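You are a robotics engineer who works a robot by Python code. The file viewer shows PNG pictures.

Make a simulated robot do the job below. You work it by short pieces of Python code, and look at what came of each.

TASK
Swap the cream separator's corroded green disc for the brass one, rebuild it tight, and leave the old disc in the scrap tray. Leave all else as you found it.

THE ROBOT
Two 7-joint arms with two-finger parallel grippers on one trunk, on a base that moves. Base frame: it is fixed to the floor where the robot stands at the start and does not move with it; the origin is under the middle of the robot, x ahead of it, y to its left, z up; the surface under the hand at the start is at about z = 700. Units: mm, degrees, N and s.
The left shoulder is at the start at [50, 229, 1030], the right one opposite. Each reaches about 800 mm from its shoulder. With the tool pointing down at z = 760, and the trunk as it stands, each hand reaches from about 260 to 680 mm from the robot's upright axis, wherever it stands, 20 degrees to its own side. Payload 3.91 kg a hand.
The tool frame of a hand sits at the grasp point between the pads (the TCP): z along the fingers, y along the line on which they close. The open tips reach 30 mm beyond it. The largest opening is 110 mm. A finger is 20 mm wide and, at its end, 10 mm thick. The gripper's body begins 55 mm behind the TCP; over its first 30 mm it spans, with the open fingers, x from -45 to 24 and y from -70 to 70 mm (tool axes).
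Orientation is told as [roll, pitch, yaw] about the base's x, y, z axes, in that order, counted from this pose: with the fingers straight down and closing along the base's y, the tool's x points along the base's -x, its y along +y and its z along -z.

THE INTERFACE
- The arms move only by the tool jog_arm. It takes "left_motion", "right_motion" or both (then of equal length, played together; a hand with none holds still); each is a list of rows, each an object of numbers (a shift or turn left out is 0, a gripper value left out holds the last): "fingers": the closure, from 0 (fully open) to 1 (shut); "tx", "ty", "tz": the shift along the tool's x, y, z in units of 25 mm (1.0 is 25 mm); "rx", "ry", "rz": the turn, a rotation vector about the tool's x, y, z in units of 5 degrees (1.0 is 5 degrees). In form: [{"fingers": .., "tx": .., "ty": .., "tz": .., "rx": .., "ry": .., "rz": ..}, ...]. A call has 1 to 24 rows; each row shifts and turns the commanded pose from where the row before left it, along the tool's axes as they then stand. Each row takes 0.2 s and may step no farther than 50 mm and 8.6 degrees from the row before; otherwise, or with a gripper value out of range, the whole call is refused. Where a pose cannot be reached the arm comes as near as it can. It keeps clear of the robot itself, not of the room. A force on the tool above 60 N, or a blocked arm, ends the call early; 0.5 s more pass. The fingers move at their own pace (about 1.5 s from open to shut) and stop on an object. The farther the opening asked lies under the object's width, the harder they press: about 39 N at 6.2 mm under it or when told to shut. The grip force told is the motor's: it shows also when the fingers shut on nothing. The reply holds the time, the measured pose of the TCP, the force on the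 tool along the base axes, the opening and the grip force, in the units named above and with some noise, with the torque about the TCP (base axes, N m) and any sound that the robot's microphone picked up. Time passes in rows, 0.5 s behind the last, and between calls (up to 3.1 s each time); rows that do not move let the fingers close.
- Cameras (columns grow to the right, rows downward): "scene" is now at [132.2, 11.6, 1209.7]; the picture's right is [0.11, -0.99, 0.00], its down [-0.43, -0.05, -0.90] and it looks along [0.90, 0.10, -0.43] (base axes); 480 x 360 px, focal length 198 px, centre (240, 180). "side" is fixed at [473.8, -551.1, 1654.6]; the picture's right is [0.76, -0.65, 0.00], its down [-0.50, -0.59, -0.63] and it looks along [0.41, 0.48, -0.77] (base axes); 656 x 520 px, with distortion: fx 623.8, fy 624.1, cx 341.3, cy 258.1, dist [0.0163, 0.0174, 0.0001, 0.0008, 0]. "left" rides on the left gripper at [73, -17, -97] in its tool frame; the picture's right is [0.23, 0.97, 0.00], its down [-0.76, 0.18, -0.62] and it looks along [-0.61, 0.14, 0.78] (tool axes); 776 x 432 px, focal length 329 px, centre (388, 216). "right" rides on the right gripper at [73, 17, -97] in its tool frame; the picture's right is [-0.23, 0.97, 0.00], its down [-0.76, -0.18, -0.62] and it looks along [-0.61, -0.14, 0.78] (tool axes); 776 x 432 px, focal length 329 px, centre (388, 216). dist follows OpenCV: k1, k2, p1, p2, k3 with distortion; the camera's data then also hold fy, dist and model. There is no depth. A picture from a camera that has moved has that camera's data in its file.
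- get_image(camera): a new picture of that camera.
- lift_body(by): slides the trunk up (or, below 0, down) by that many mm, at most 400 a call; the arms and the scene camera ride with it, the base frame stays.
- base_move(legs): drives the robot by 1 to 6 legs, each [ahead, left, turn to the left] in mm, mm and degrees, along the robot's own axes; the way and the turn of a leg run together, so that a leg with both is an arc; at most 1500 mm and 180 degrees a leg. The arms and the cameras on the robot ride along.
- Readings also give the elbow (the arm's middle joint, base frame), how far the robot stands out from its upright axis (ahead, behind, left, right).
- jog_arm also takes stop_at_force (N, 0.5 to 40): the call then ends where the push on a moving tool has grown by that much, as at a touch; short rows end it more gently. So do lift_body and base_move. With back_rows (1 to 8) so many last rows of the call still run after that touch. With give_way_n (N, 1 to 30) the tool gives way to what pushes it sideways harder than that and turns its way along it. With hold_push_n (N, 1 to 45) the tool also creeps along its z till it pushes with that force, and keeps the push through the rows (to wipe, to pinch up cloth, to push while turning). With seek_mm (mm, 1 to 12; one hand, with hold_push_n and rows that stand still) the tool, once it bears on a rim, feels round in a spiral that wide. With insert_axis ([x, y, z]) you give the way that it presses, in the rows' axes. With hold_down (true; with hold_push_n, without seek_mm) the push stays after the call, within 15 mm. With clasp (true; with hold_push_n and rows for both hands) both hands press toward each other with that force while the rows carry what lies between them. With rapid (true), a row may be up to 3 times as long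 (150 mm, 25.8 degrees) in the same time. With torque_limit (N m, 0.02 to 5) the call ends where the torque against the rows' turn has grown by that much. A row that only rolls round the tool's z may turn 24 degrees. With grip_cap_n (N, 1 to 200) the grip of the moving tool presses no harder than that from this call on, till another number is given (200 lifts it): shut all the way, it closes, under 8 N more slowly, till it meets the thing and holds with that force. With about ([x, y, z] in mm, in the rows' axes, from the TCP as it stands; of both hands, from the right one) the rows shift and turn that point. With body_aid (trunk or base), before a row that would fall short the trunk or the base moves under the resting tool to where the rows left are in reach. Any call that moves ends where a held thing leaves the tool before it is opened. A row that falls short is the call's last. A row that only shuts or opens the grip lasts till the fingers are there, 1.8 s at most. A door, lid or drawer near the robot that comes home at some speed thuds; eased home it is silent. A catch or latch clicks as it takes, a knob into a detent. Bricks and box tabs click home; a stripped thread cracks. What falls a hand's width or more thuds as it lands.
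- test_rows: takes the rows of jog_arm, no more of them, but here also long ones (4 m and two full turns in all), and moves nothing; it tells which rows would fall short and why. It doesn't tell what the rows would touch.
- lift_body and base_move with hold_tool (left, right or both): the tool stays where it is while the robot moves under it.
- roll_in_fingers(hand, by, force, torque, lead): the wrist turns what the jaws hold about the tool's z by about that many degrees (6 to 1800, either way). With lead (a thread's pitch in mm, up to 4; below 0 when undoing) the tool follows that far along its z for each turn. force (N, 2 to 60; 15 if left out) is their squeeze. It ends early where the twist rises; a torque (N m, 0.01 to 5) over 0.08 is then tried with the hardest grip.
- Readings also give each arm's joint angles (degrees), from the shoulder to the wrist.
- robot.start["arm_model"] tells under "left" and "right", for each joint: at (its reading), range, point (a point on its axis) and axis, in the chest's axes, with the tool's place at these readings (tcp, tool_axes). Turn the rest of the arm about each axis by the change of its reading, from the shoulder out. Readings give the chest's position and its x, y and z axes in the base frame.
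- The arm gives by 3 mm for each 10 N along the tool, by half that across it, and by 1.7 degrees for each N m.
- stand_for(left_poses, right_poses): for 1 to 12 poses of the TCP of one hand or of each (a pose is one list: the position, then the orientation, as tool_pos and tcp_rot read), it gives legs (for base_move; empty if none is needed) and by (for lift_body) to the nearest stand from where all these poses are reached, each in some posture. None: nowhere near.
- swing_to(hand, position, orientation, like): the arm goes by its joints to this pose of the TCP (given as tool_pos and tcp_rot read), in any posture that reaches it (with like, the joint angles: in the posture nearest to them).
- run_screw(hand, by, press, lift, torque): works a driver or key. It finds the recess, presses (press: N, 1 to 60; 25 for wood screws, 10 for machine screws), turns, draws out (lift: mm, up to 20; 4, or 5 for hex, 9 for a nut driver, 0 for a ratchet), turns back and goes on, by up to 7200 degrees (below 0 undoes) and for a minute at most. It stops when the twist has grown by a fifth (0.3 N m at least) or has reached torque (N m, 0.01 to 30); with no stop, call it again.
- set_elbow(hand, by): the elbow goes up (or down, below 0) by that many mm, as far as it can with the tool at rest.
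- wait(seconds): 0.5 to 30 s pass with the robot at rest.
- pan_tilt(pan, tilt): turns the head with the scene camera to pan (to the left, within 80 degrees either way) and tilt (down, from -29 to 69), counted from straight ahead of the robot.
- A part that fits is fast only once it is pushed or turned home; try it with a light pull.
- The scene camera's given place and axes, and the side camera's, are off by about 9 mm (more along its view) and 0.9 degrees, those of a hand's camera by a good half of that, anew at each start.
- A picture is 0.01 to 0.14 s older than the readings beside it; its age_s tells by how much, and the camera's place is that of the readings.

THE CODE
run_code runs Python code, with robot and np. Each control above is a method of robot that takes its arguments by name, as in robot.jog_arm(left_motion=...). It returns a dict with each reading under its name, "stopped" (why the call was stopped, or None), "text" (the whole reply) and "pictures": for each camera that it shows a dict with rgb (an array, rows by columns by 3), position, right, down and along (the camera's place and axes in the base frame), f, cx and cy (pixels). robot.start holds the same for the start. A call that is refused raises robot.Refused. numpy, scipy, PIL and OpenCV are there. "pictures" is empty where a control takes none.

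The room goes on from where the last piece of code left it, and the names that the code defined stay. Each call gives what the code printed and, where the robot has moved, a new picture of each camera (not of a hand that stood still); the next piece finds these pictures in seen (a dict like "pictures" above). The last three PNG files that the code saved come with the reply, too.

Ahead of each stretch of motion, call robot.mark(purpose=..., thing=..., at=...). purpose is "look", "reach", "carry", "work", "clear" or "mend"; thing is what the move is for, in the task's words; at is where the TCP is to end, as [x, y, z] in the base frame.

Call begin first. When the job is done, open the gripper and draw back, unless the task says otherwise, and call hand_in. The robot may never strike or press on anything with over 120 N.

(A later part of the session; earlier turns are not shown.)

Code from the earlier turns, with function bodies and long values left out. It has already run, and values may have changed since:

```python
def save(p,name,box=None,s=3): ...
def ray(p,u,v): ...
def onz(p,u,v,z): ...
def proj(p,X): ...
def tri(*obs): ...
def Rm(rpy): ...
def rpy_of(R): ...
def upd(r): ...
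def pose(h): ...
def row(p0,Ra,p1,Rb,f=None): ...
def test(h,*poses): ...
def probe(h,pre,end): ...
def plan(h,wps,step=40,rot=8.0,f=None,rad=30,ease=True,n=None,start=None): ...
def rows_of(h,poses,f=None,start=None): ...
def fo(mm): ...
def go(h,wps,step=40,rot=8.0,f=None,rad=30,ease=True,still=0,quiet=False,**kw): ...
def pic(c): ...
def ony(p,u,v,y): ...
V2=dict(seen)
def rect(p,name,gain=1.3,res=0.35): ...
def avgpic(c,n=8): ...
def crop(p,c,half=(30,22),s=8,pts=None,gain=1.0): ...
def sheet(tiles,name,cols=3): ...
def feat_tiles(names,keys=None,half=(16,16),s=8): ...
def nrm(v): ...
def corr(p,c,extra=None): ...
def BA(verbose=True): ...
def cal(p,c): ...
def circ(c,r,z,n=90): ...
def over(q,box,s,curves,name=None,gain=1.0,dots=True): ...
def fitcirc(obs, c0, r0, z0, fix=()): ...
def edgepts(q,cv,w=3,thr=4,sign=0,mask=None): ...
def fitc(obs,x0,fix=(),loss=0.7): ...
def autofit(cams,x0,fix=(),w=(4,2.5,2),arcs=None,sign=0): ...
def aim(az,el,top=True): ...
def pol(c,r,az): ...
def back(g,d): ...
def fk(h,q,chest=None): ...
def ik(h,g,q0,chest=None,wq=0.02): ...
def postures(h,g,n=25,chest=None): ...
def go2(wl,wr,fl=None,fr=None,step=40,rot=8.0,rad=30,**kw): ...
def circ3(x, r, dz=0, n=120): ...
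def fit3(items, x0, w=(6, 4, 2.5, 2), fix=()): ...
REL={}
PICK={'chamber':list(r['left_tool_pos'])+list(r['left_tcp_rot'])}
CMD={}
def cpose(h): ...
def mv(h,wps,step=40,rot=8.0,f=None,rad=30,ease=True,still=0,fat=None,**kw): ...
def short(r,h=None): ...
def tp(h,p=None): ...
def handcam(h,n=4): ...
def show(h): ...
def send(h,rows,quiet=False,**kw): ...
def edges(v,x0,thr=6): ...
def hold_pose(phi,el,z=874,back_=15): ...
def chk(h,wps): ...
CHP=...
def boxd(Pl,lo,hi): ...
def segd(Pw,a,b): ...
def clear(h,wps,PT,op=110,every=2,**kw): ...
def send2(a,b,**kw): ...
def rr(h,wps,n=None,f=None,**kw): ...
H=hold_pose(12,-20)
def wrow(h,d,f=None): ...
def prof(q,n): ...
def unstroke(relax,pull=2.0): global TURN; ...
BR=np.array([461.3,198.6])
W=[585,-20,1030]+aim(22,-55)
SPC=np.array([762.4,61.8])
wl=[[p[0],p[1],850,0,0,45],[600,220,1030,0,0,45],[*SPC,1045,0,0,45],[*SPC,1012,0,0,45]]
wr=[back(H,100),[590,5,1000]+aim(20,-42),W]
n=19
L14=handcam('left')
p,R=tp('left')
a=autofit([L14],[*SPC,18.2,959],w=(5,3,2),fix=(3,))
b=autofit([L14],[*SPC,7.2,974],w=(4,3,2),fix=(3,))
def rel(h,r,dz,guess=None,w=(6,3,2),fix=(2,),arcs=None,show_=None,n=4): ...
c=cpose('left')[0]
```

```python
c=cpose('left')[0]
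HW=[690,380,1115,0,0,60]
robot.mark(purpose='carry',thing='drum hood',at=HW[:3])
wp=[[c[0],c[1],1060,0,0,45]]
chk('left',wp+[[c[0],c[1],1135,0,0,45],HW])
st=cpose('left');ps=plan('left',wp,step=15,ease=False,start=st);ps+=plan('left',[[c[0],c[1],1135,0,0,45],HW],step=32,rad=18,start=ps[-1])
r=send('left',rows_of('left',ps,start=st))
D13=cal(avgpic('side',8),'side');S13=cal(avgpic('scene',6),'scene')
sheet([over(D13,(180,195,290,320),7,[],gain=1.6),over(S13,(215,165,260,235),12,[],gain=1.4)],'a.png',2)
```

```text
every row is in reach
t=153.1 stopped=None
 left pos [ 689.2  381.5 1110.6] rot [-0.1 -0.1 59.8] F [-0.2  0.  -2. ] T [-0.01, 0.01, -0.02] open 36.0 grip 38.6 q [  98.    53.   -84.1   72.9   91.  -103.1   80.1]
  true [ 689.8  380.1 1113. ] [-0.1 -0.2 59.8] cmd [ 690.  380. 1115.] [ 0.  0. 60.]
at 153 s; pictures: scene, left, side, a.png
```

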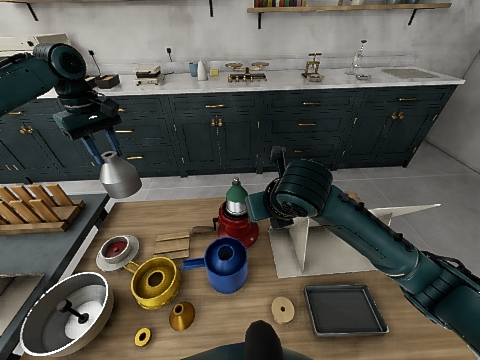

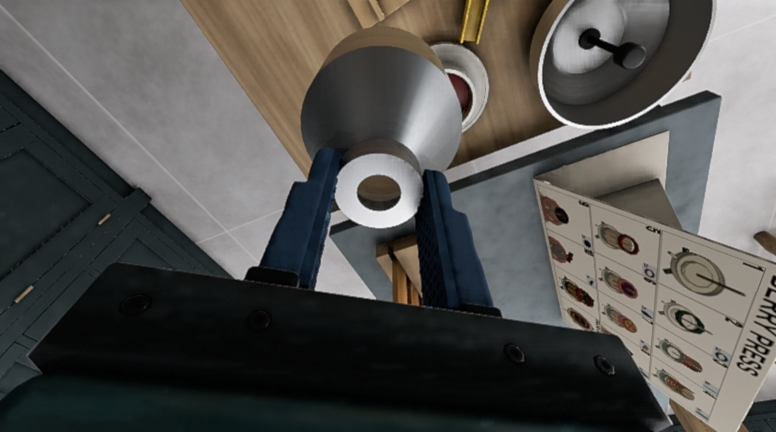

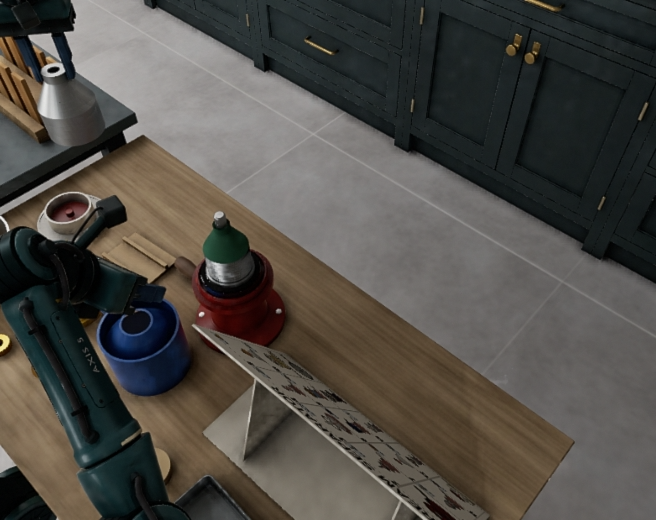

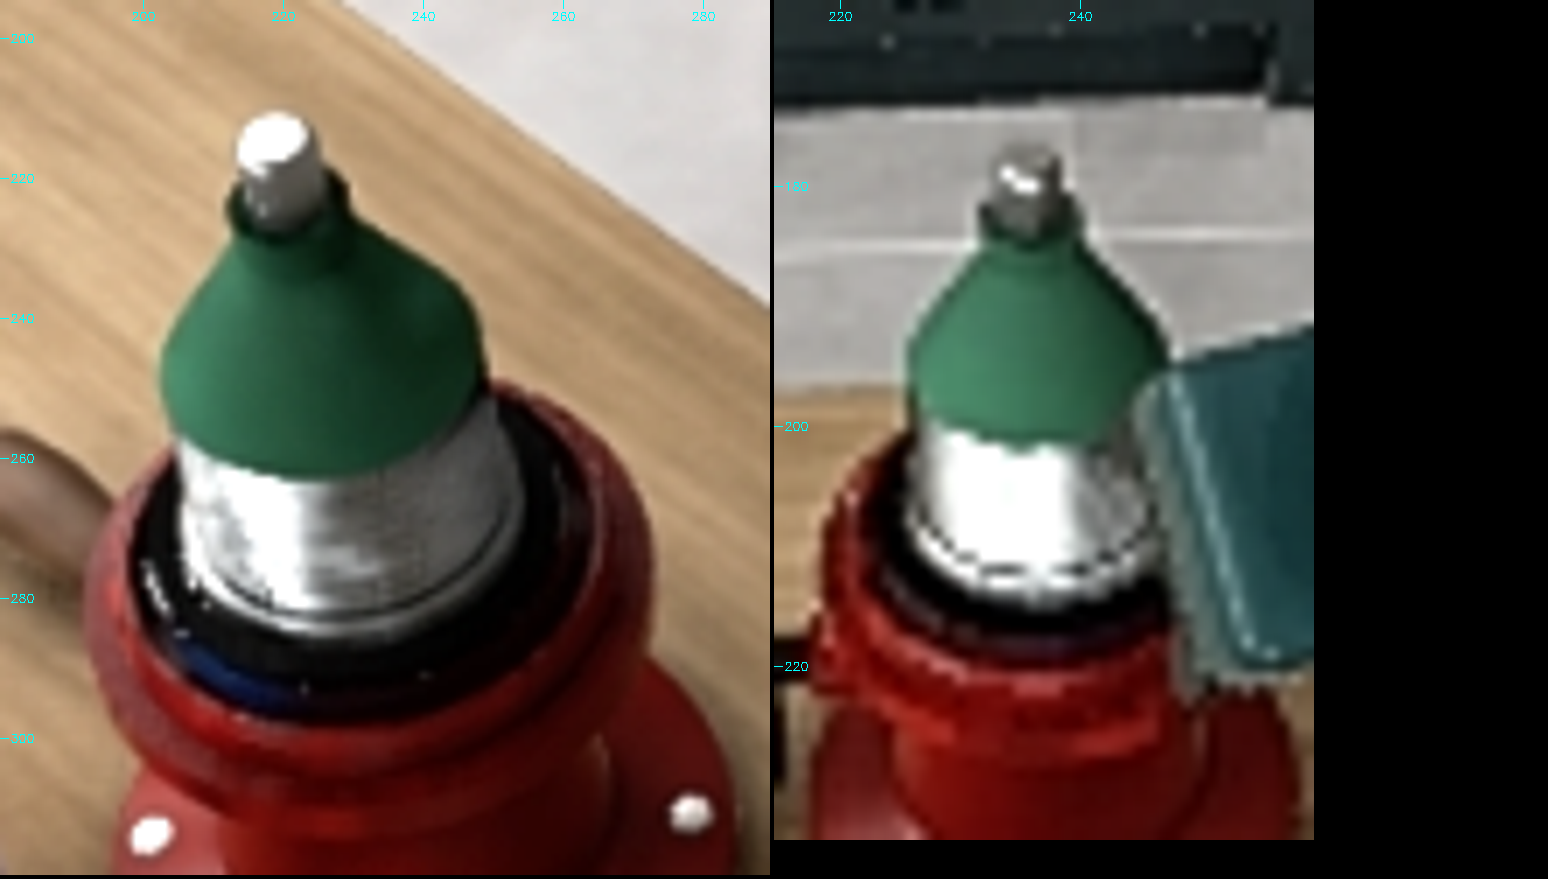

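```python
SPC=np.array([762.4,62.2])
print(autofit([D13,S13],[*SPC,36.7,902],w=(3,2),fix=(0,1,2),arcs=[(190,320),(110,230)]))
def tipat(T,az_,el):
    o=aim(az_,el);return list(np.array(T,float)-30*Rm(o)[:,2])+o
G=tipat([*SPC,942],28,-74)
robot.mark(purpose='reach',thing='green disc',at=back(G,46)[:3])
wp=[[700,25,1050]+aim(27,-70),back(G,46)]
chk('right',wp+[G])
r=mv('right',wp,step=32,rad=40,f=fo(40))
Rg=handcam('right');p,R=tp('right')
a=autofit([Rg],[*SPC,13.5,953],w=(5,3,2),fix=(2,));print('neck',a)
b=autofit([Rg],[*SPC,36.7,902],w=(5,3,2),fix=(2,));print('base',b)
c=autofit([Rg],[*SPC,6.8,974],w=(5,3,2),fix=(2,3));print('spindle',c)
over(Rg,(310,60,510,260),4.5,[circ(x[0][:2],x[0][2],x[0][3]) for x in(a,b,c)],'a.png',1.3)
```

```text
(array([762.4,  62.2,  36.7, 897.9]), 0.53, 67)
every row is in reach
t=154.9 stopped=None
 right pos [ 746.4   53.3 1012.7] rot [  -0.2   15.6 -151.9] F [0.1 0.3 0. ] T [-0.02, -0.03, 0.0] open 40.4 grip 0.0 q [  73.1   -5.1  -57.1   55.7   49.6  -92.  -158.4]
  true [ 747.2   52.8 1014. ] [  -0.1   15.5 -152.1] cmd [ 743.9   52.4 1015.1] [   0.   16. -152.]
neck (array([762.2,  61.2,  13.5, 948.6]), 0.45, 84)
base (array([762.2,  61.4,  36.7, 902.3]), 0.24, 116)
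spindle (array([762.3,  61.4,   6.8, 974. ]), 0.24, 102)
at 155 s; pictures: scene, right, side, a.png
```

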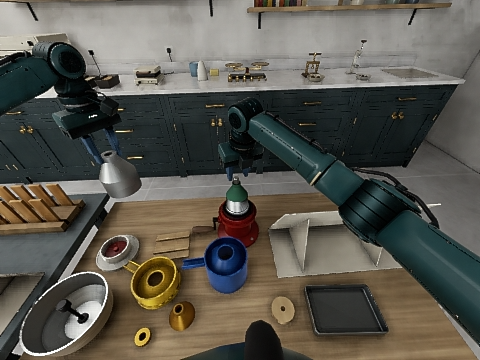

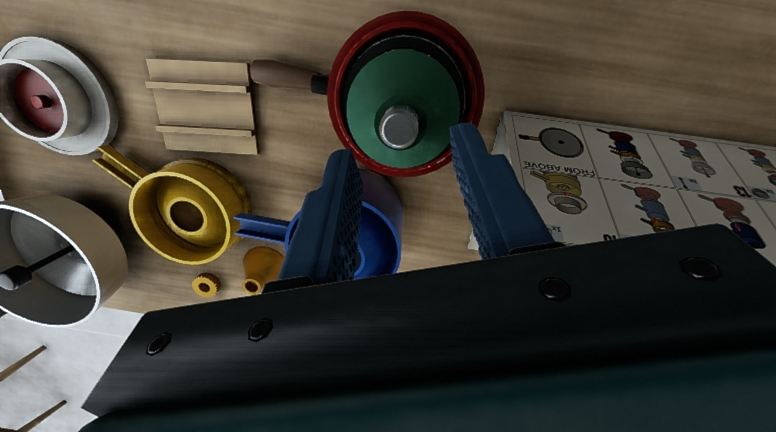

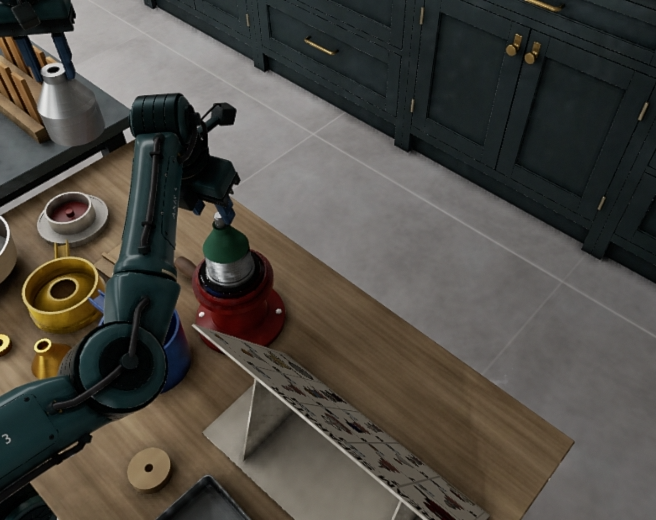

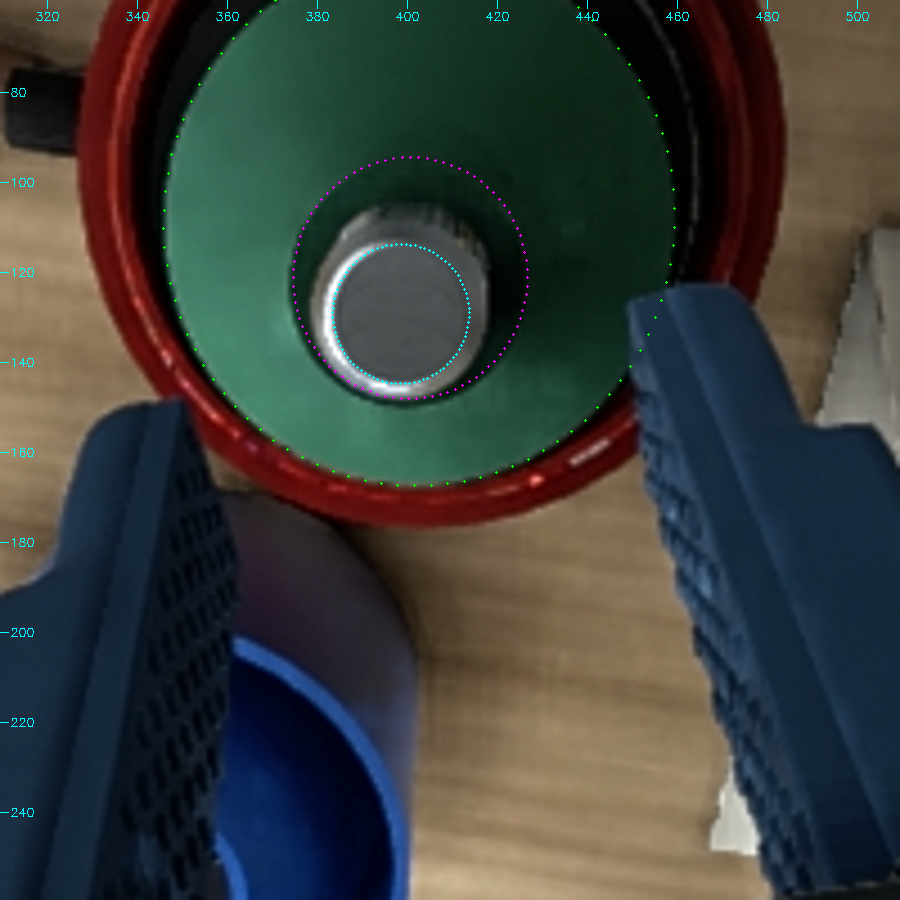

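```python
SPR=np.array([762.3,61.4])
CMD['right']=tp('right')
G=tipat([*SPR,942.5],28,-74)
robot.mark(purpose='reach',thing='green disc',at=G[:3])
r=mv('right',[G],step=14,f=fo(36),stop_at_force=5)
p,R=tp('right');Rg2=handcam('right')
b=autofit([Rg2],[*SPR,36.7,902],w=(5,3,2),fix=(2,));c=autofit([Rg2],[*SPR,6.8,974],w=(5,3,2),fix=(2,3));print(b,c,'tip',p+30*R[:,2])
```

```text
t=157.0 stopped=None
 right pos [754.1  57.9 971.3] rot [   0.1   16.1 -151.9] F [-0.3  0.8  0. ] T [0.0, 0.01, -0.01] open 36.2 grip 0.2 q [  70.1   -6.3  -58.9   51.6   47.6  -86.2 -159.9]
  true [753.7  56.7 969.9] [   0.1   16.1 -152. ] cmd [755.   57.5 971.3] [  -0.   16. -152.]
(array([761.7,  60.9,  36.7, 900.1]), 0.22, 84) (array([762.4,  61. ,   6.8, 974. ]), 0.46, 100) tip [761.   60.5 941. ]
at 157 s; pictures: scene, right, side
```

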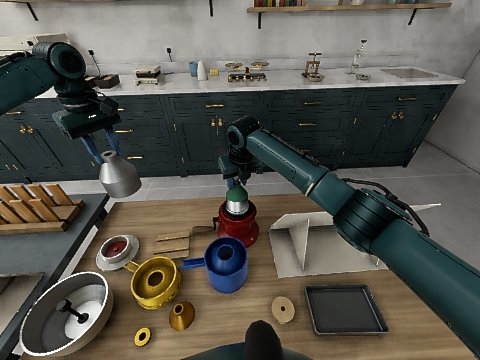

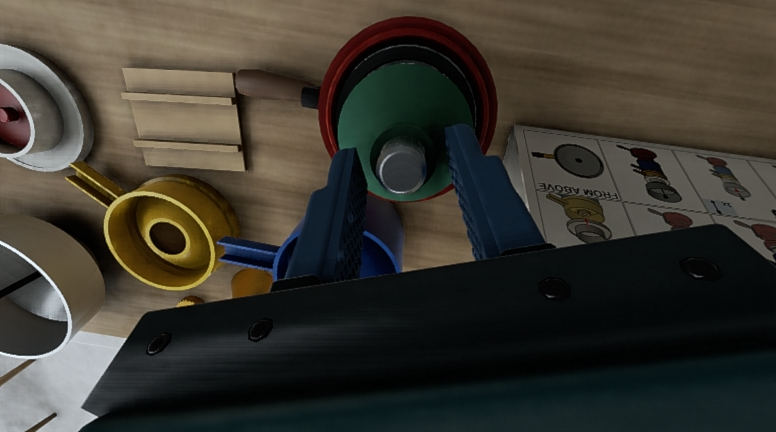

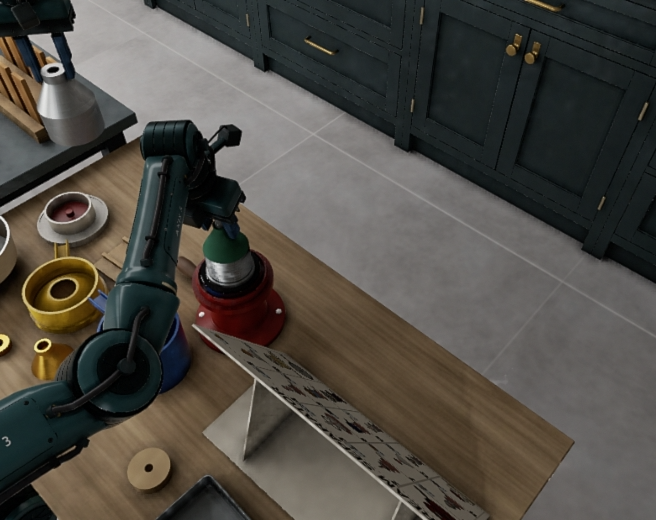

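```python
R3c=cal(V2['right'],'right')
tc=[onz(R3c,u,v,724) for u,v in((343,27),(472,4),(470,93),(358,107))];print(tc,np.mean(tc,0))
robot.mark(purpose='carry',thing='green disc',at=[755,57.5,1062])
r=send('right',[wrow('right',[0.8,0.4,0]),{'fingers':1.0}],grip_cap_n=25)
PICK['green']=tp('right')
c=cpose('right')[0]
r=mv('right',[[c[0],c[1],c[2]+26]],step=8,stop_at_force=6)
```

```text
[array([ 555.1, -160.6,  724. ]), array([ 574.1, -346.7,  724. ]), array([ 449.2, -356.8,  724. ]), array([ 435.6, -169.9,  724. ])] [ 503.5 -258.5  724. ]
t=158.0 stopped=None
 right pos [754.1  57.9 971.3] rot [   0.2   16.6 -151.9] F [ 0.3  0.2 -0.1] T [-0.05, -0.02, -0.04] open 26.2 grip 22.4 q [  69.9   -6.1  -59.    52.2   47.4  -86.  -159.7]
  true [754.7  57.  970.9] [   0.3   16.5 -152. ] cmd [755.8  57.9 971.3] [  -0.   16. -152.]
t=159.6 stopped=None
 right pos [754.7  56.6 996.3] rot [   0.2   16.6 -151.9] F [-0.5  0.8 -1.5] T [0.02, 0.0, 0.05] open 26.2 grip 22.6 q [  72.1   -5.9  -57.9   53.3   48.3  -88.8 -159.4]
  true [754.6  55.3 996.6] [   0.2   16.5 -152. ] cmd [755.8  57.9 997.3] [   0.   16. -152.]
at 160 s; pictures: scene, right, side
```

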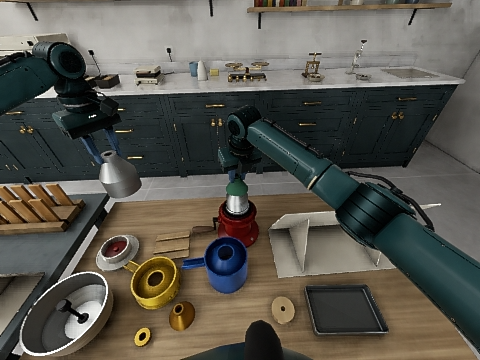

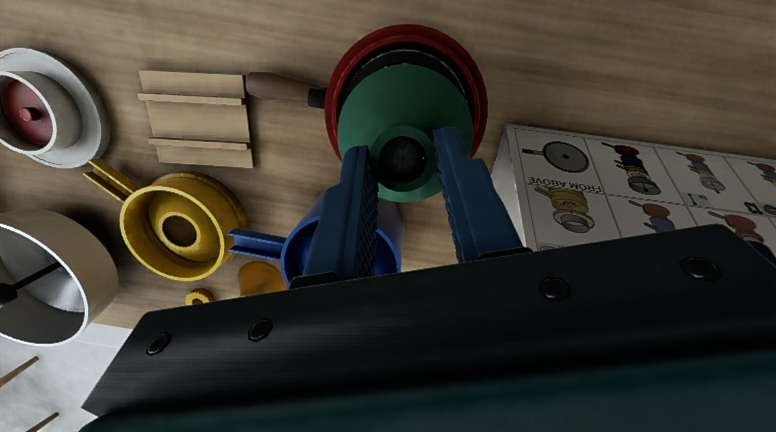

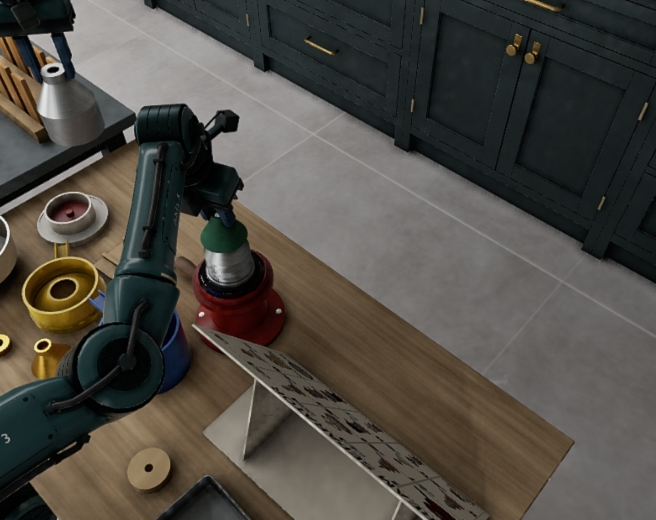

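```python
c=cpose('right')[0]
TT=tipat([503,-259,756],0,-74)
wp=[[c[0],c[1],1078]+aim(28,-74),[560,-30,1070]+aim(18,-74),[TT[0],TT[1]+15,900]+TT[3:],TT]
chk('right',wp)
st=cpose('right')
for p,R in plan('right',wp,start=st,rad=20)[::2]:
    Pl=(CHP-p)@R;dc=p+30*R[:,2]
    print(p,'body %.0f cam %.0f disc %.0f'%(boxd(Pl,[-45,-72,-135],[30,72,-55]),boxd(Pl,[50,-8,-145],[112,42,-80]),boxd(CHP-dc,[-37,-37,-42],[37,37,10])))
```

```text
every row is in reach
[ 755.8   57.9 1016.6] body 151 cam 249 disc 126
[ 741.4   51.5 1077.2] body 185 cam 278 disc 134
[ 671.5   20.1 1074.6] body 153 cam 230 disc 77
[ 601.3  -11.4 1071.7] body 160 cam 203 disc 50
[ 552.7  -54.1 1050.9] body 156 cam 183 disc 35
[ 534.8 -112.7 1004.3] body 129 cam 146 disc 48
[ 516.9 -171.3  957.8] body 121 cam 109 disc 76
[ 499.  -229.9  911.2] body 126 cam 83 disc 107
[ 494.7 -251.5  842.1] body 143 cam 69 disc 105
[ 494.7 -259.   784.8] body 136 cam 85 disc 98
at 160 s; pictures: scene, side
```

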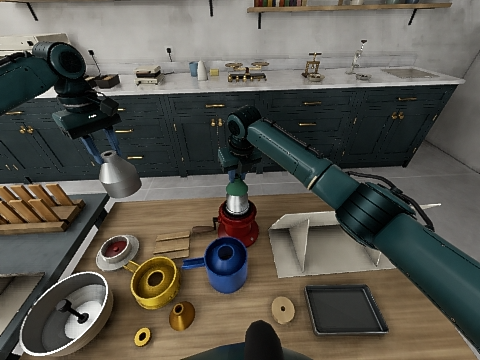

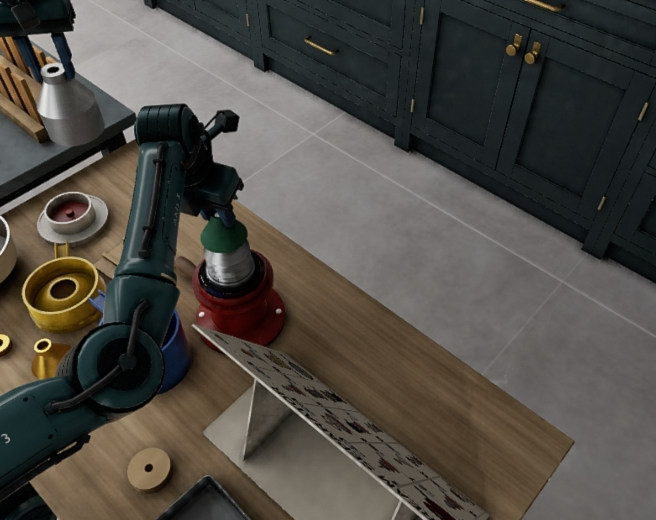

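```python
robot.mark(purpose='carry',thing='green disc',at=[495,-259,772])
wp[1]=[545,-30,1070]+aim(18,-74)
r=mv('right',wp,step=36,rad=20)
r=mv('right',[[TT[0],TT[1],TT[2]-22]],step=5,ease=False,stop_at_force=3)
```

```text
t=164.2 stopped=None
 right pos [ 490.  -259.3  784.3] rot [   0.    16.4 -179.9] F [-0.2  0.1 -0.8] T [0.01, -0.04, -0.01] open 26.2 grip 22.4 q [  44.2   64.8  -89.9  122.2   32.   -61.6 -106.7]
  true [ 490.5 -260.1  782.6] [   0.1   16.4 -180. ] cmd [ 494.7 -259.   784.8] [  0.  16. 180.]
t=165.5 stopped=stopped in row 4 (right hand): the force on the tool changed by as much as was asked; the commanded pose now lies on the row's line, as far along as the tool got
 right pos [ 494.  -258.3  772. ] rot [   0.1   16.6 -179.9] F [-0.7  0.8 -0.6] T [0.02, -0.04, -0.01] open 26.2 grip 22.5 q [  43.5   63.5  -90.1  120.1   31.3  -60.6 -106.7]
  true [ 494.4 -261.5  772.2] [   0.1   16.5 -179.9] cmd [ 494.4 -261.5  772.2] [   0.1   16.5 -179.9]
at 166 s; pictures: scene, right, side
```

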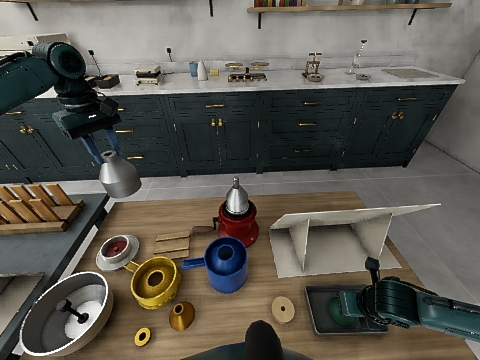

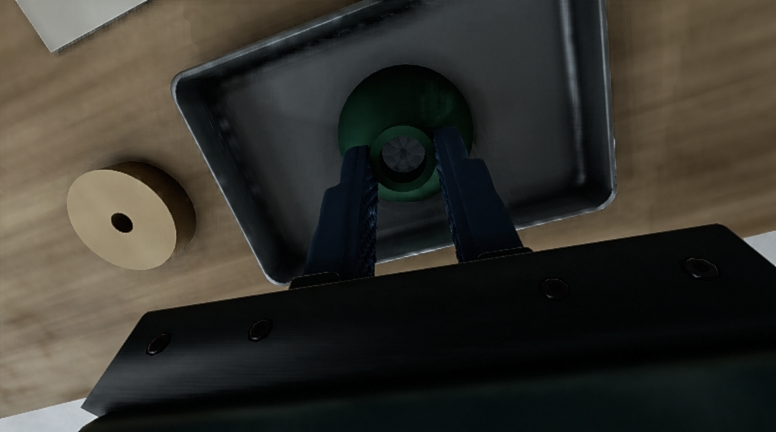

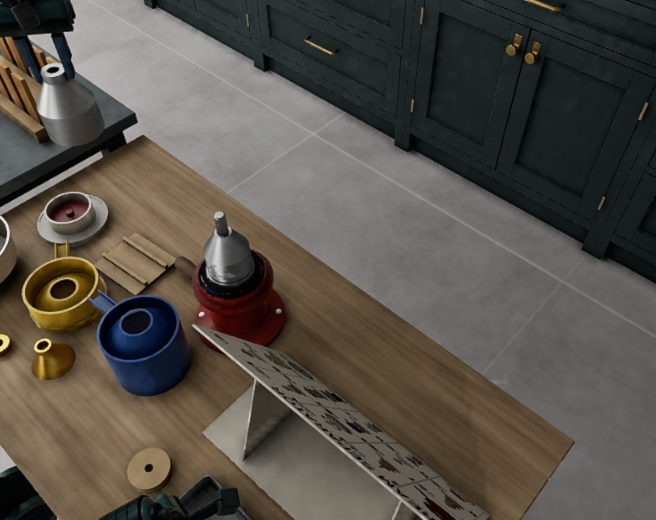

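```python
robot.mark(purpose='clear',thing='green disc',at=[490,-260,830])
r=send('right',[wrow('right',[0,0,-0.7]),{'fingers':fo(40)}],quiet=True)
GB=tipat([*BR,740],50,-74)
robot.mark(purpose='reach',thing='brass disc',at=back(GB,42)[:3])
c=cpose('right')[0]
wp=[[c[0]-12,c[1],860]+aim(0,-74),[445,60,900]+aim(36,-74),back(GB,90),back(GB,42)]
chk('right',wp+[GB])
r=mv('right',wp,step=38,rad=50)
Rbr=handcam('right');p,R=tp('right')
a=autofit([Rbr],[*BR,13.5,750],w=(5,3,2),fix=(2,));print('neck',a)
b=autofit([Rbr],[*BR,36.7,699.5],w=(5,3,2),fix=(2,));print('base',b)
over(Rbr,(310,40,510,240),4.5,[circ(x[0][:2],x[0][2],x[0][3]) for x in(a,b)],'a.png',1.3)
```

```text
every row is in reach
t=170.0 stopped=None
 right pos [448.7 186.9 810.5] rot [   0.1   15.7 -129.9] F [-0.1 -0.2  0.1] T [-0.01, 0.03, 0.01] open 40.0 grip 0.1 q [  54.1  -11.1  -98.4   84.8   42.8  -76.7 -128.7]
  true [450.2 184.2 809.4] [   0.1   15.6 -130.1] cmd [448.5 183.4 809.2] [   0.   16. -130.]
neck (array([461.9, 196.8,  13.5, 751.3]), 0.29, 105)
base (array([461.6, 196.6,  36.7, 698.5]), 0.22, 112)
at 170 s; pictures: scene, right, side, a.png
```

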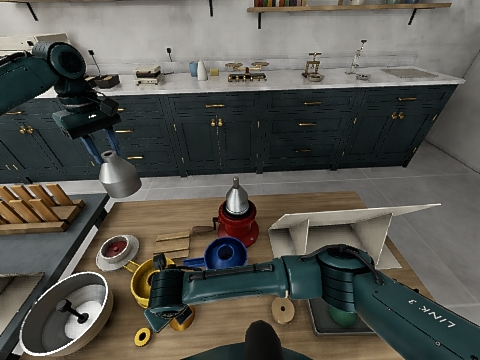

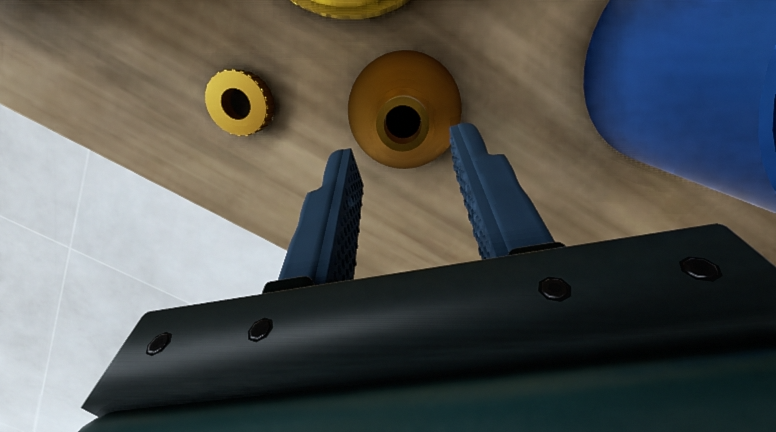

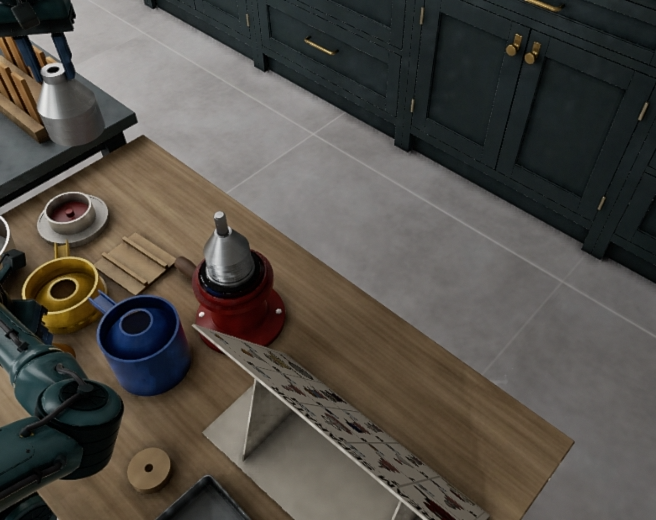

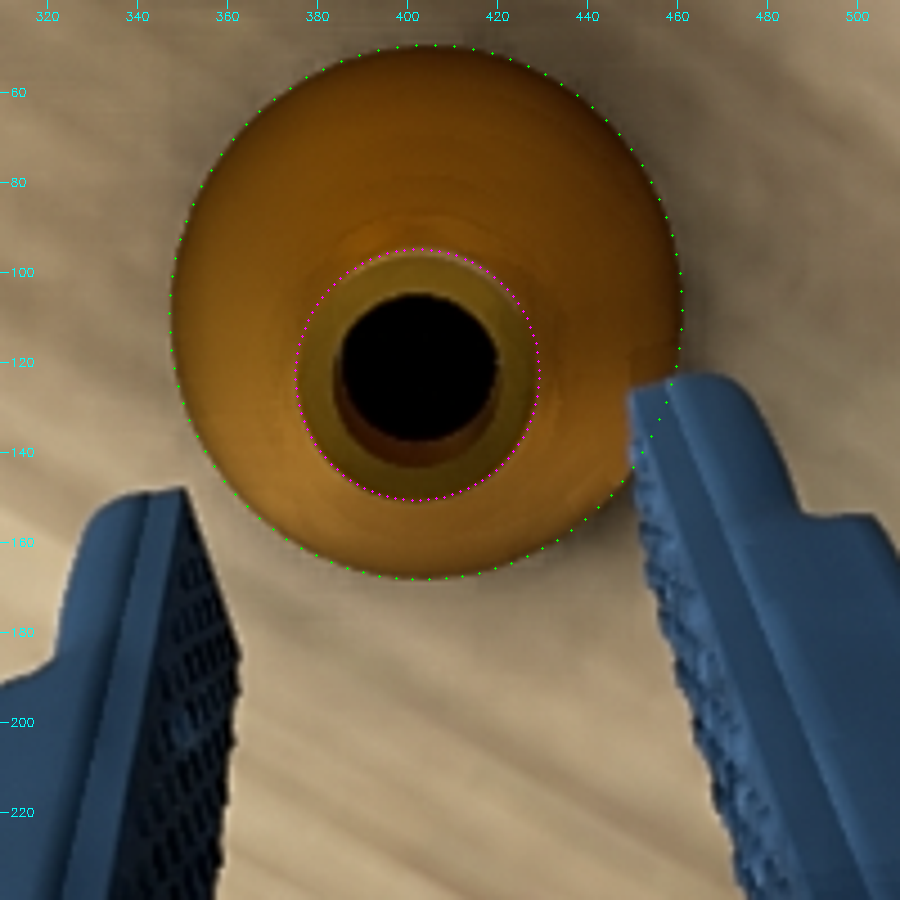

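```python
CMD['right']=tp('right')
GB=tipat([461.8,196.8,740.3],50,-74)
robot.mark(purpose='reach',thing='brass disc',at=GB[:3])
r=mv('right',[GB],step=14,f=fo(35))
r=send('right',[{'fingers':1.0}],grip_cap_n=30)
Rb2=handcam('right');p,R=tp('right')
a=autofit([Rb2],[461.8,196.8,13.5,750],w=(5,3,2),fix=(2,));b=autofit([Rb2],[461.8,196.8,36.7,699.5],w=(5,3,2),fix=(2,));print(a,b,'tip',p+30*R[:,2])
```

```text
t=171.3 stopped=None
 right pos [455.2 190.8 770.8] rot [  -0.3   16.  -130.2] F [0.2 1.  0.9] T [0.03, 0.02, 0.03] open 35.0 grip 0.0 q [  51.1  -12.2 -100.7   77.2   41.   -70.3 -131. ]
  true [455.7 190.6 771.5] [  -0.4   16.1 -130.2] cmd [456.5 190.5 769.1] [   0.   16. -130.]
t=172.1 stopped=None
 right pos [455.4 190.9 770.6] rot [   0.    16.4 -130. ] F [0.9 0.1 0.3] T [-0.04, -0.02, -0.01] open 25.6 grip 26.7 q [  51.   -12.2 -100.9   77.4   40.5  -70.3 -130.7]
  true [455.3 191.  770.3] [  -0.1   16.3 -130. ] cmd [456.5 190.5 769.1] [   0.   16. -130.]
(array([460.1, 197.4,  13.5, 748.6]), 0.23, 110) (array([460.5, 197.7,  36.7, 698.7]), 0.24, 97) tip [460.6 197.5 741.5]
at 172 s; pictures: scene, right, side
```

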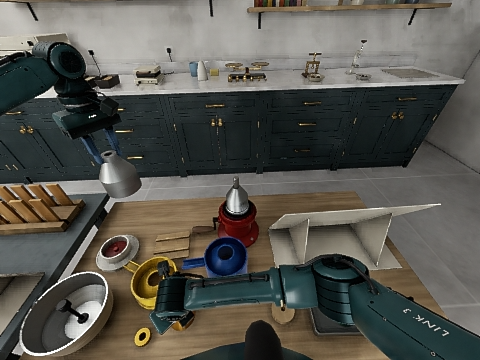

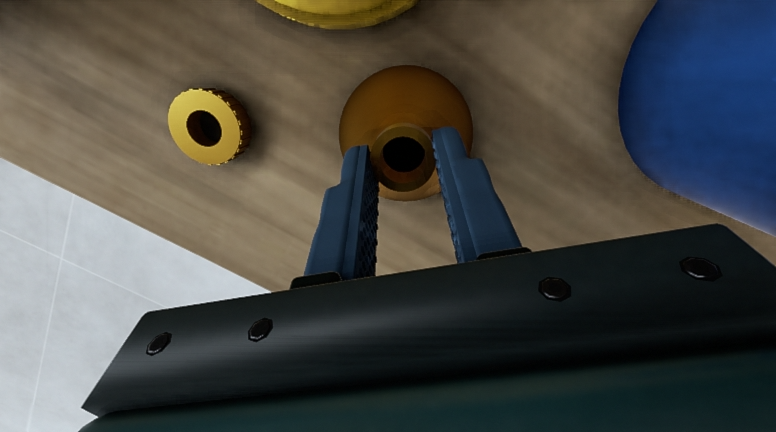

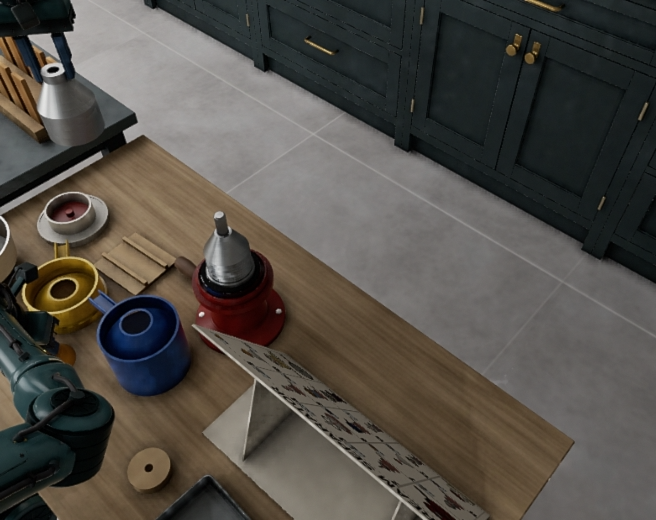

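```python
c=cpose('right')[0]
robot.mark(purpose='carry',thing='brass disc',at=tipat([*SPR,944],28,-74)[:3])
A1=tipat([*SPR,1048],28,-74);A2=tipat([*SPR,992],28,-74)
wp=[[c[0],c[1],930]+aim(48,-74),[620,120,1075]+aim(36,-74),A1,A2]
chk('right',wp)
r=mv('right',wp,step=34,rad=30,still=1)
Rb3=handcam('right');p,R=tp('right');T=p+30*R[:,2]
a=autofit([Rb3],[T[0],T[1],13.5,T[2]+8],w=(5,3,2),fix=(2,));b=autofit([Rb3],[T[0],T[1],36.7,T[2]-42.5],w=(5,3,2),fix=(2,));print(a,b,'tip',T)
c=autofit([Rb3],[*SPR,68,819],w=(5,3,2),fix=(3,),arcs=[(310,120)]);print('housing',c, autofit([Rg],[*SPR,68,819],w=(5,3,2),fix=(3,),arcs=[(310,120)]),autofit([Rg2],[*SPR,68,819],w=(5,3,2),fix=(3,),arcs=[(310,120)]))
over(Rb3,(310,20,510,220),4.5,[circ(x[0][:2],x[0][2],x[0][3]) for x in(a,b,c)]+[circ(SPR,6.8,974)],'a.png',2.5)
```

```text
every row is in reach
t=176.4 stopped=None
 right pos [ 755.7   57.4 1021.6] rot [  -0.4   16.3 -152.2] F [ 1.   0.1 -0.6] T [-0.04, -0.02, 0.0] open 25.6 grip 26.8 q [  79.7   -3.8  -67.6   52.5   61.2  -86.3 -156.4]
  true [ 753.7   55.6 1020.7] [  -0.5   16.2 -152.3] cmd [ 755.    57.5 1020.8] [   0.   16. -152.]
(array([760.5,  59.9,  13.5, 999. ]), 0.24, 105) (array([760.9,  60.2,  36.7, 949.5]), 0.22, 91) tip [761.   59.8 991.9]
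housing (array([760.4,  60.8,  68.6, 819. ]), 0.19, 57) (array([762.4,  61.3,  68.8, 819. ]), 0.24, 57) (array([762.2,  61. ,  68.2, 819. ]), 0.01, 57)
at 176 s; pictures: scene, right, side, a.png
```

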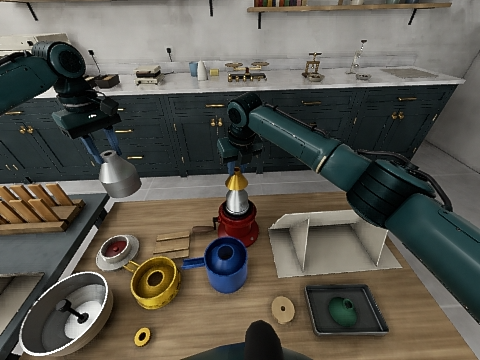

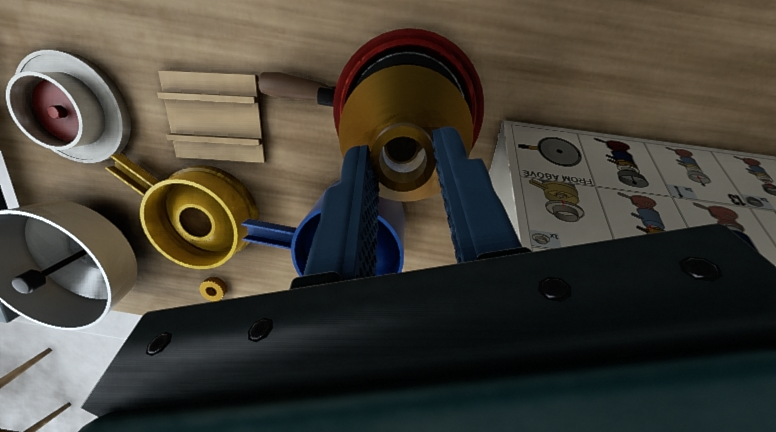

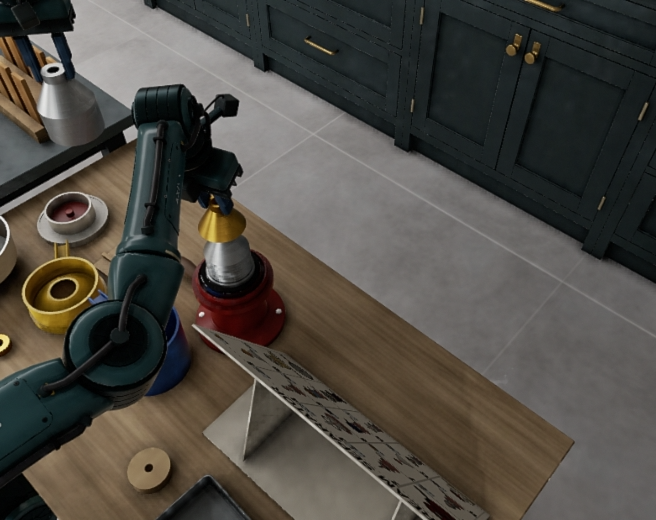

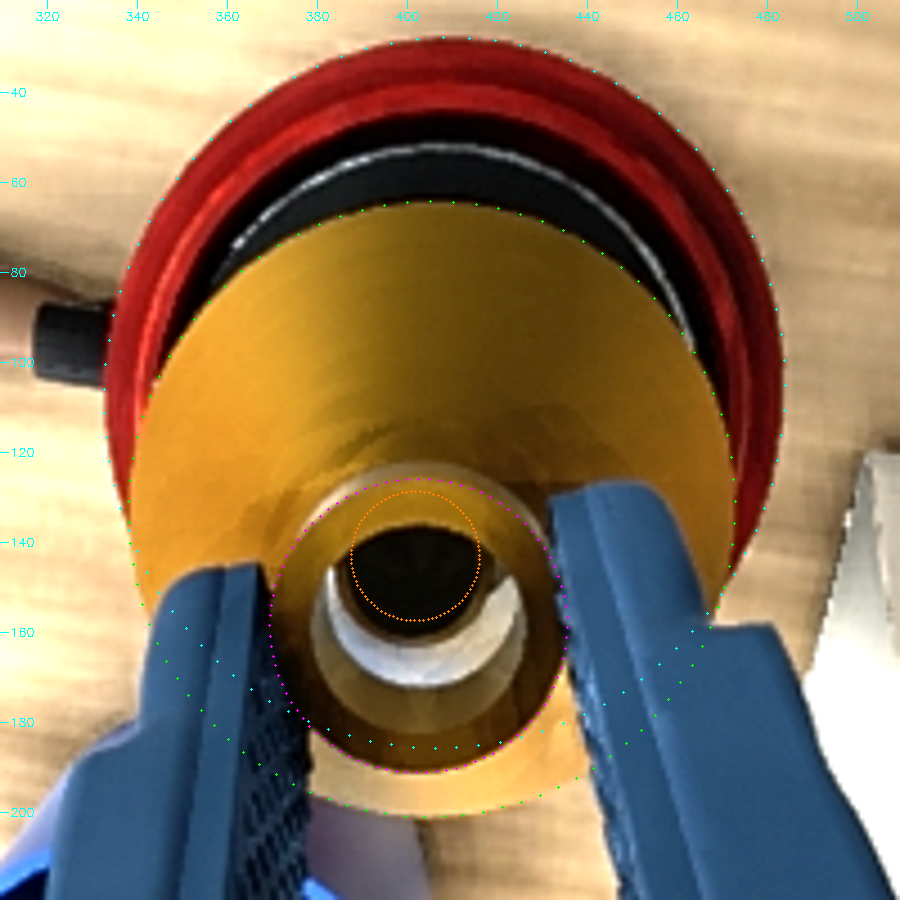

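```python
c=cpose('right')[0]
r=mv('right',[[c[0]+0.3,c[1]+0.7,c[2]-54]],step=6,ease=False,stop_at_force=5)
p,R=tp('right');print('tip',p+30*R[:,2])
```

```text
t=179.3 stopped=stopped in row 10 (right hand): the force on the tool changed by as much as was asked; the commanded pose now lies on the row's line, as far along as the tool got
 right pos [754.8  58.6 973.3] rot [  -0.5   16.2 -152. ] F [-0.3  0.3  1. ] T [-0.02, -0.01, 0.02] open 25.6 grip 26.6 q [  75.1   -4.   -69.4   51.5   58.8  -81.7 -156.7]
  true [755.2  57.9 973. ] [  -0.6   16.2 -152.2] cmd [755.2  57.9 973. ] [  -0.6   16.2 -152.2]
tip [762.5  62.1 944.2]
at 179 s; pictures: scene, right, side
```

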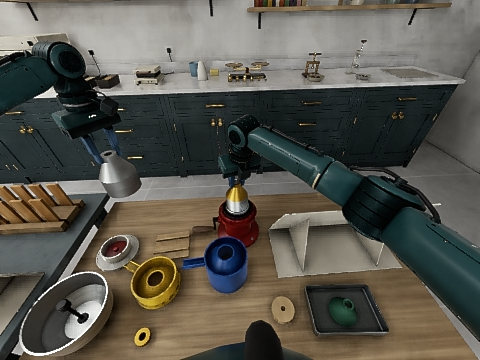

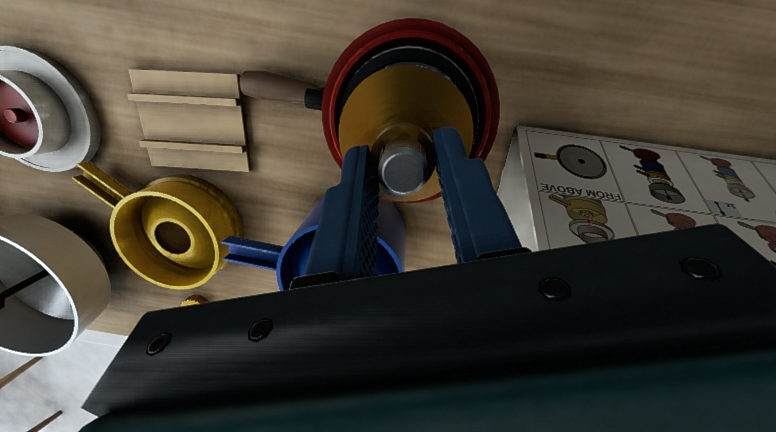

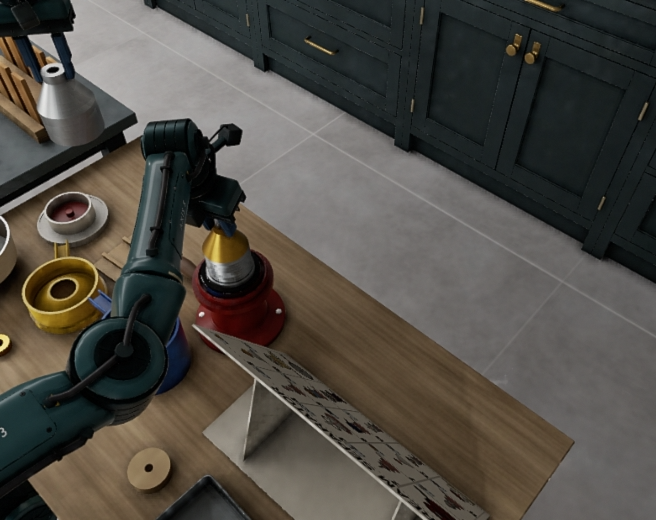

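```python
robot.mark(purpose='work',thing='brass disc',at=[755,58,971])
r=send('right',[wrow('right',[0,0,-2.0]),{'tx':0},{'tx':0}])
robot.mark(purpose='clear',thing='brass disc',at=back(H,125)[:3])
r=send('right',[wrow('right',[0,0,1.7]),{'fingers':fo(42)}],quiet=True,grip_cap_n=200)
p,R=cpose('right');cur=list(p)+list(rpy_of(R))
wp=[back(cur,62),[650,25,1030]+aim(22,-55),[610,30,965]+aim(14,-32),back(H,125)]
chk('right',wp+[H])
st=cpose('right')
DR=np.vstack([circ(SPR,9,974),circ(SPR,14,953),circ(SPR,37,902)])
for p,R in plan('right',wp,start=st,rad=40,step=32):
    o=[]
    for PT in (CHP,DR):
        Pl=(PT-p)@R;o.append('fing %.0f body %.0f cam %.0f'%(min(boxd(Pl,[-13,-75,-55],[13,75,30]),999),boxd(Pl,[-45,-72,-135],[30,72,-55]),boxd(Pl,[50,-8,-145],[112,42,-80])))
    print(p,o)
```

```text
t=180.0 stopped=None
 right pos [754.8  58.6 973.2] rot [  -0.4   16.4 -152.1] F [-0.4 -0.3  5. ] T [-0.03, -0.05, 0.01] open 25.6 grip 26.0 q [  75.    -4.   -69.5   51.5   58.7  -81.6 -156.6]
  true [754.9  58.9 970.5] [  -0.4   16.3 -152.2] cmd [755.2  57.9 971. ] [  -0.6   16.2 -152.2]
every row is in reach
[751.5  55.8 987.2] ['fing 144 body 130 cam 229', 'fing 0 body 69 cam 104']
[ 742.5   51.3 1014.5] ['fing 148 body 138 cam 236', 'fing 13 body 98 cam 131']
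[ 723.7   45.1 1028.5] ['fing 138 body 131 cam 227', 'fing 32 body 117 cam 147']
[ 698.    37.9 1031.2] ['fing 117 body 110 cam 207', 'fing 50 body 132 cam 158']
[ 670.1   30.9 1028.4] ['fing 91 body 91 cam 185', 'fing 71 body 148 cam 172']
[ 648.5   27.5 1018.1] ['fing 68 body 75 cam 164', 'fing 86 body 159 cam 182']
[ 633.3   27.2 1002.5] ['fing 48 body 63 cam 145', 'fing 95 body 167 cam 188']
[622.5  28.6 983.1] ['fing 34 body 58 cam 126', 'fing 100 body 173 cam 191']
[617.5  30.3 963.5] ['fing 33 body 55 cam 110', 'fing 97 body 176 cam 194']
[626.2  32.9 935.1] ['fing 34 body 43 cam 89', 'fing 77 body 162 cam 184']
[633.3  34.1 921.9] ['fing 35 body 39 cam 80', 'fing 66 body 151 cam 178']
at 181 s; pictures: scene, right, side
```

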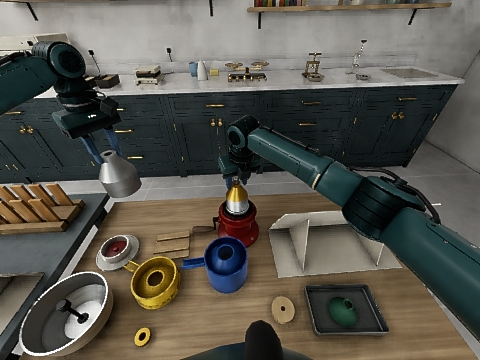

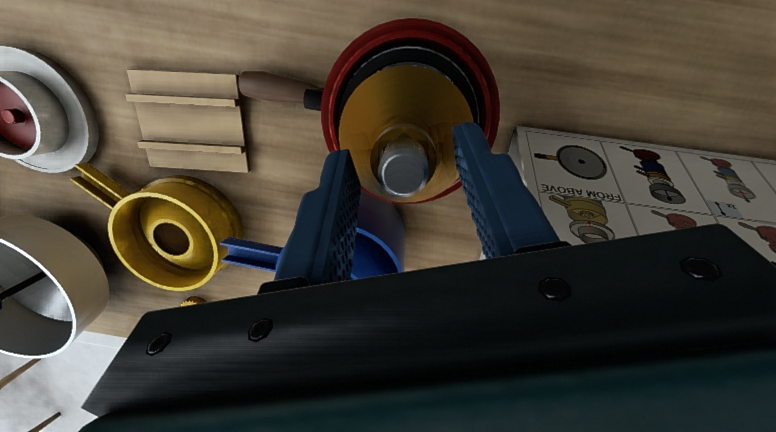

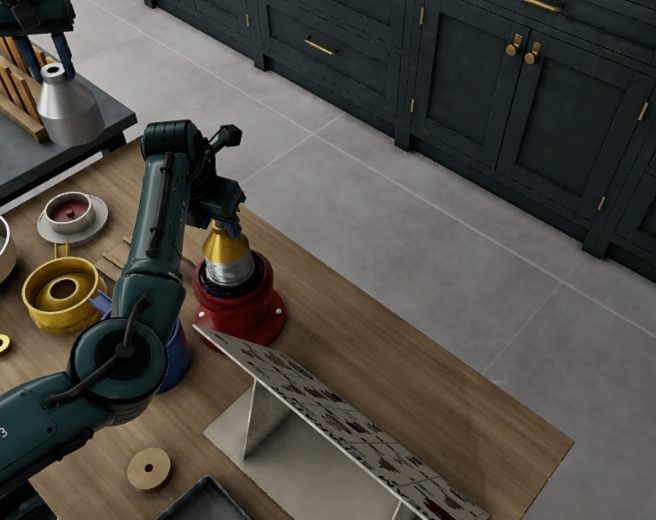

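```python
r=mv('right',wp,step=32,rad=40,fat={4:0.0})
D14=cal(avgpic('side',8),'side');R18=handcam('right')
sheet([over(D13,(180,195,290,320),5,[],gain=1.5),over(D14,(180,195,290,320),5,[],gain=1.5),over(R18,(310,0,510,220),3,[],gain=1.5)],'a.png',3)
print(autofit([D13],[*SPC,36.7,900],w=(3,2),fix=(0,1,2),arcs=[(210,300)]),autofit([D14],[*SPC,36.7,900],w=(3,2),fix=(0,1,2),arcs=[(210,300)]))
d,q=rel('left',18.6,16)
```

```text
t=183.4 stopped=None
 right pos [633.   34.5 920.3] rot [  -0.1   70.2 -167.6] F [ 0.   0.2 -0.6] T [-0.01, 0.02, 0.01] open 109.8 grip 0.0 q [ 51.7  17.6 -92.5 105.9 -19.2 -77.5 -91.5]
  true [633.3  32.1 920.9] [  -0.1   70.  -167.7] cmd [633.3  34.1 921.9] [  -0.   70. -168.]
(array([762.4,  62.2,  36.7, 897. ]), 0.43, 23) (array([762.4,  62.2,  36.7, 898.1]), 0.3, 29)
circle (array([ 687.7,  380.4,   18.6, 1097.3]), 0.23, 110) rel base [ -0.3  -0.3 -15.4] rel tool [ 0.4  0.1 15.4]
at 183 s; pictures: scene, right, side, a.png
```

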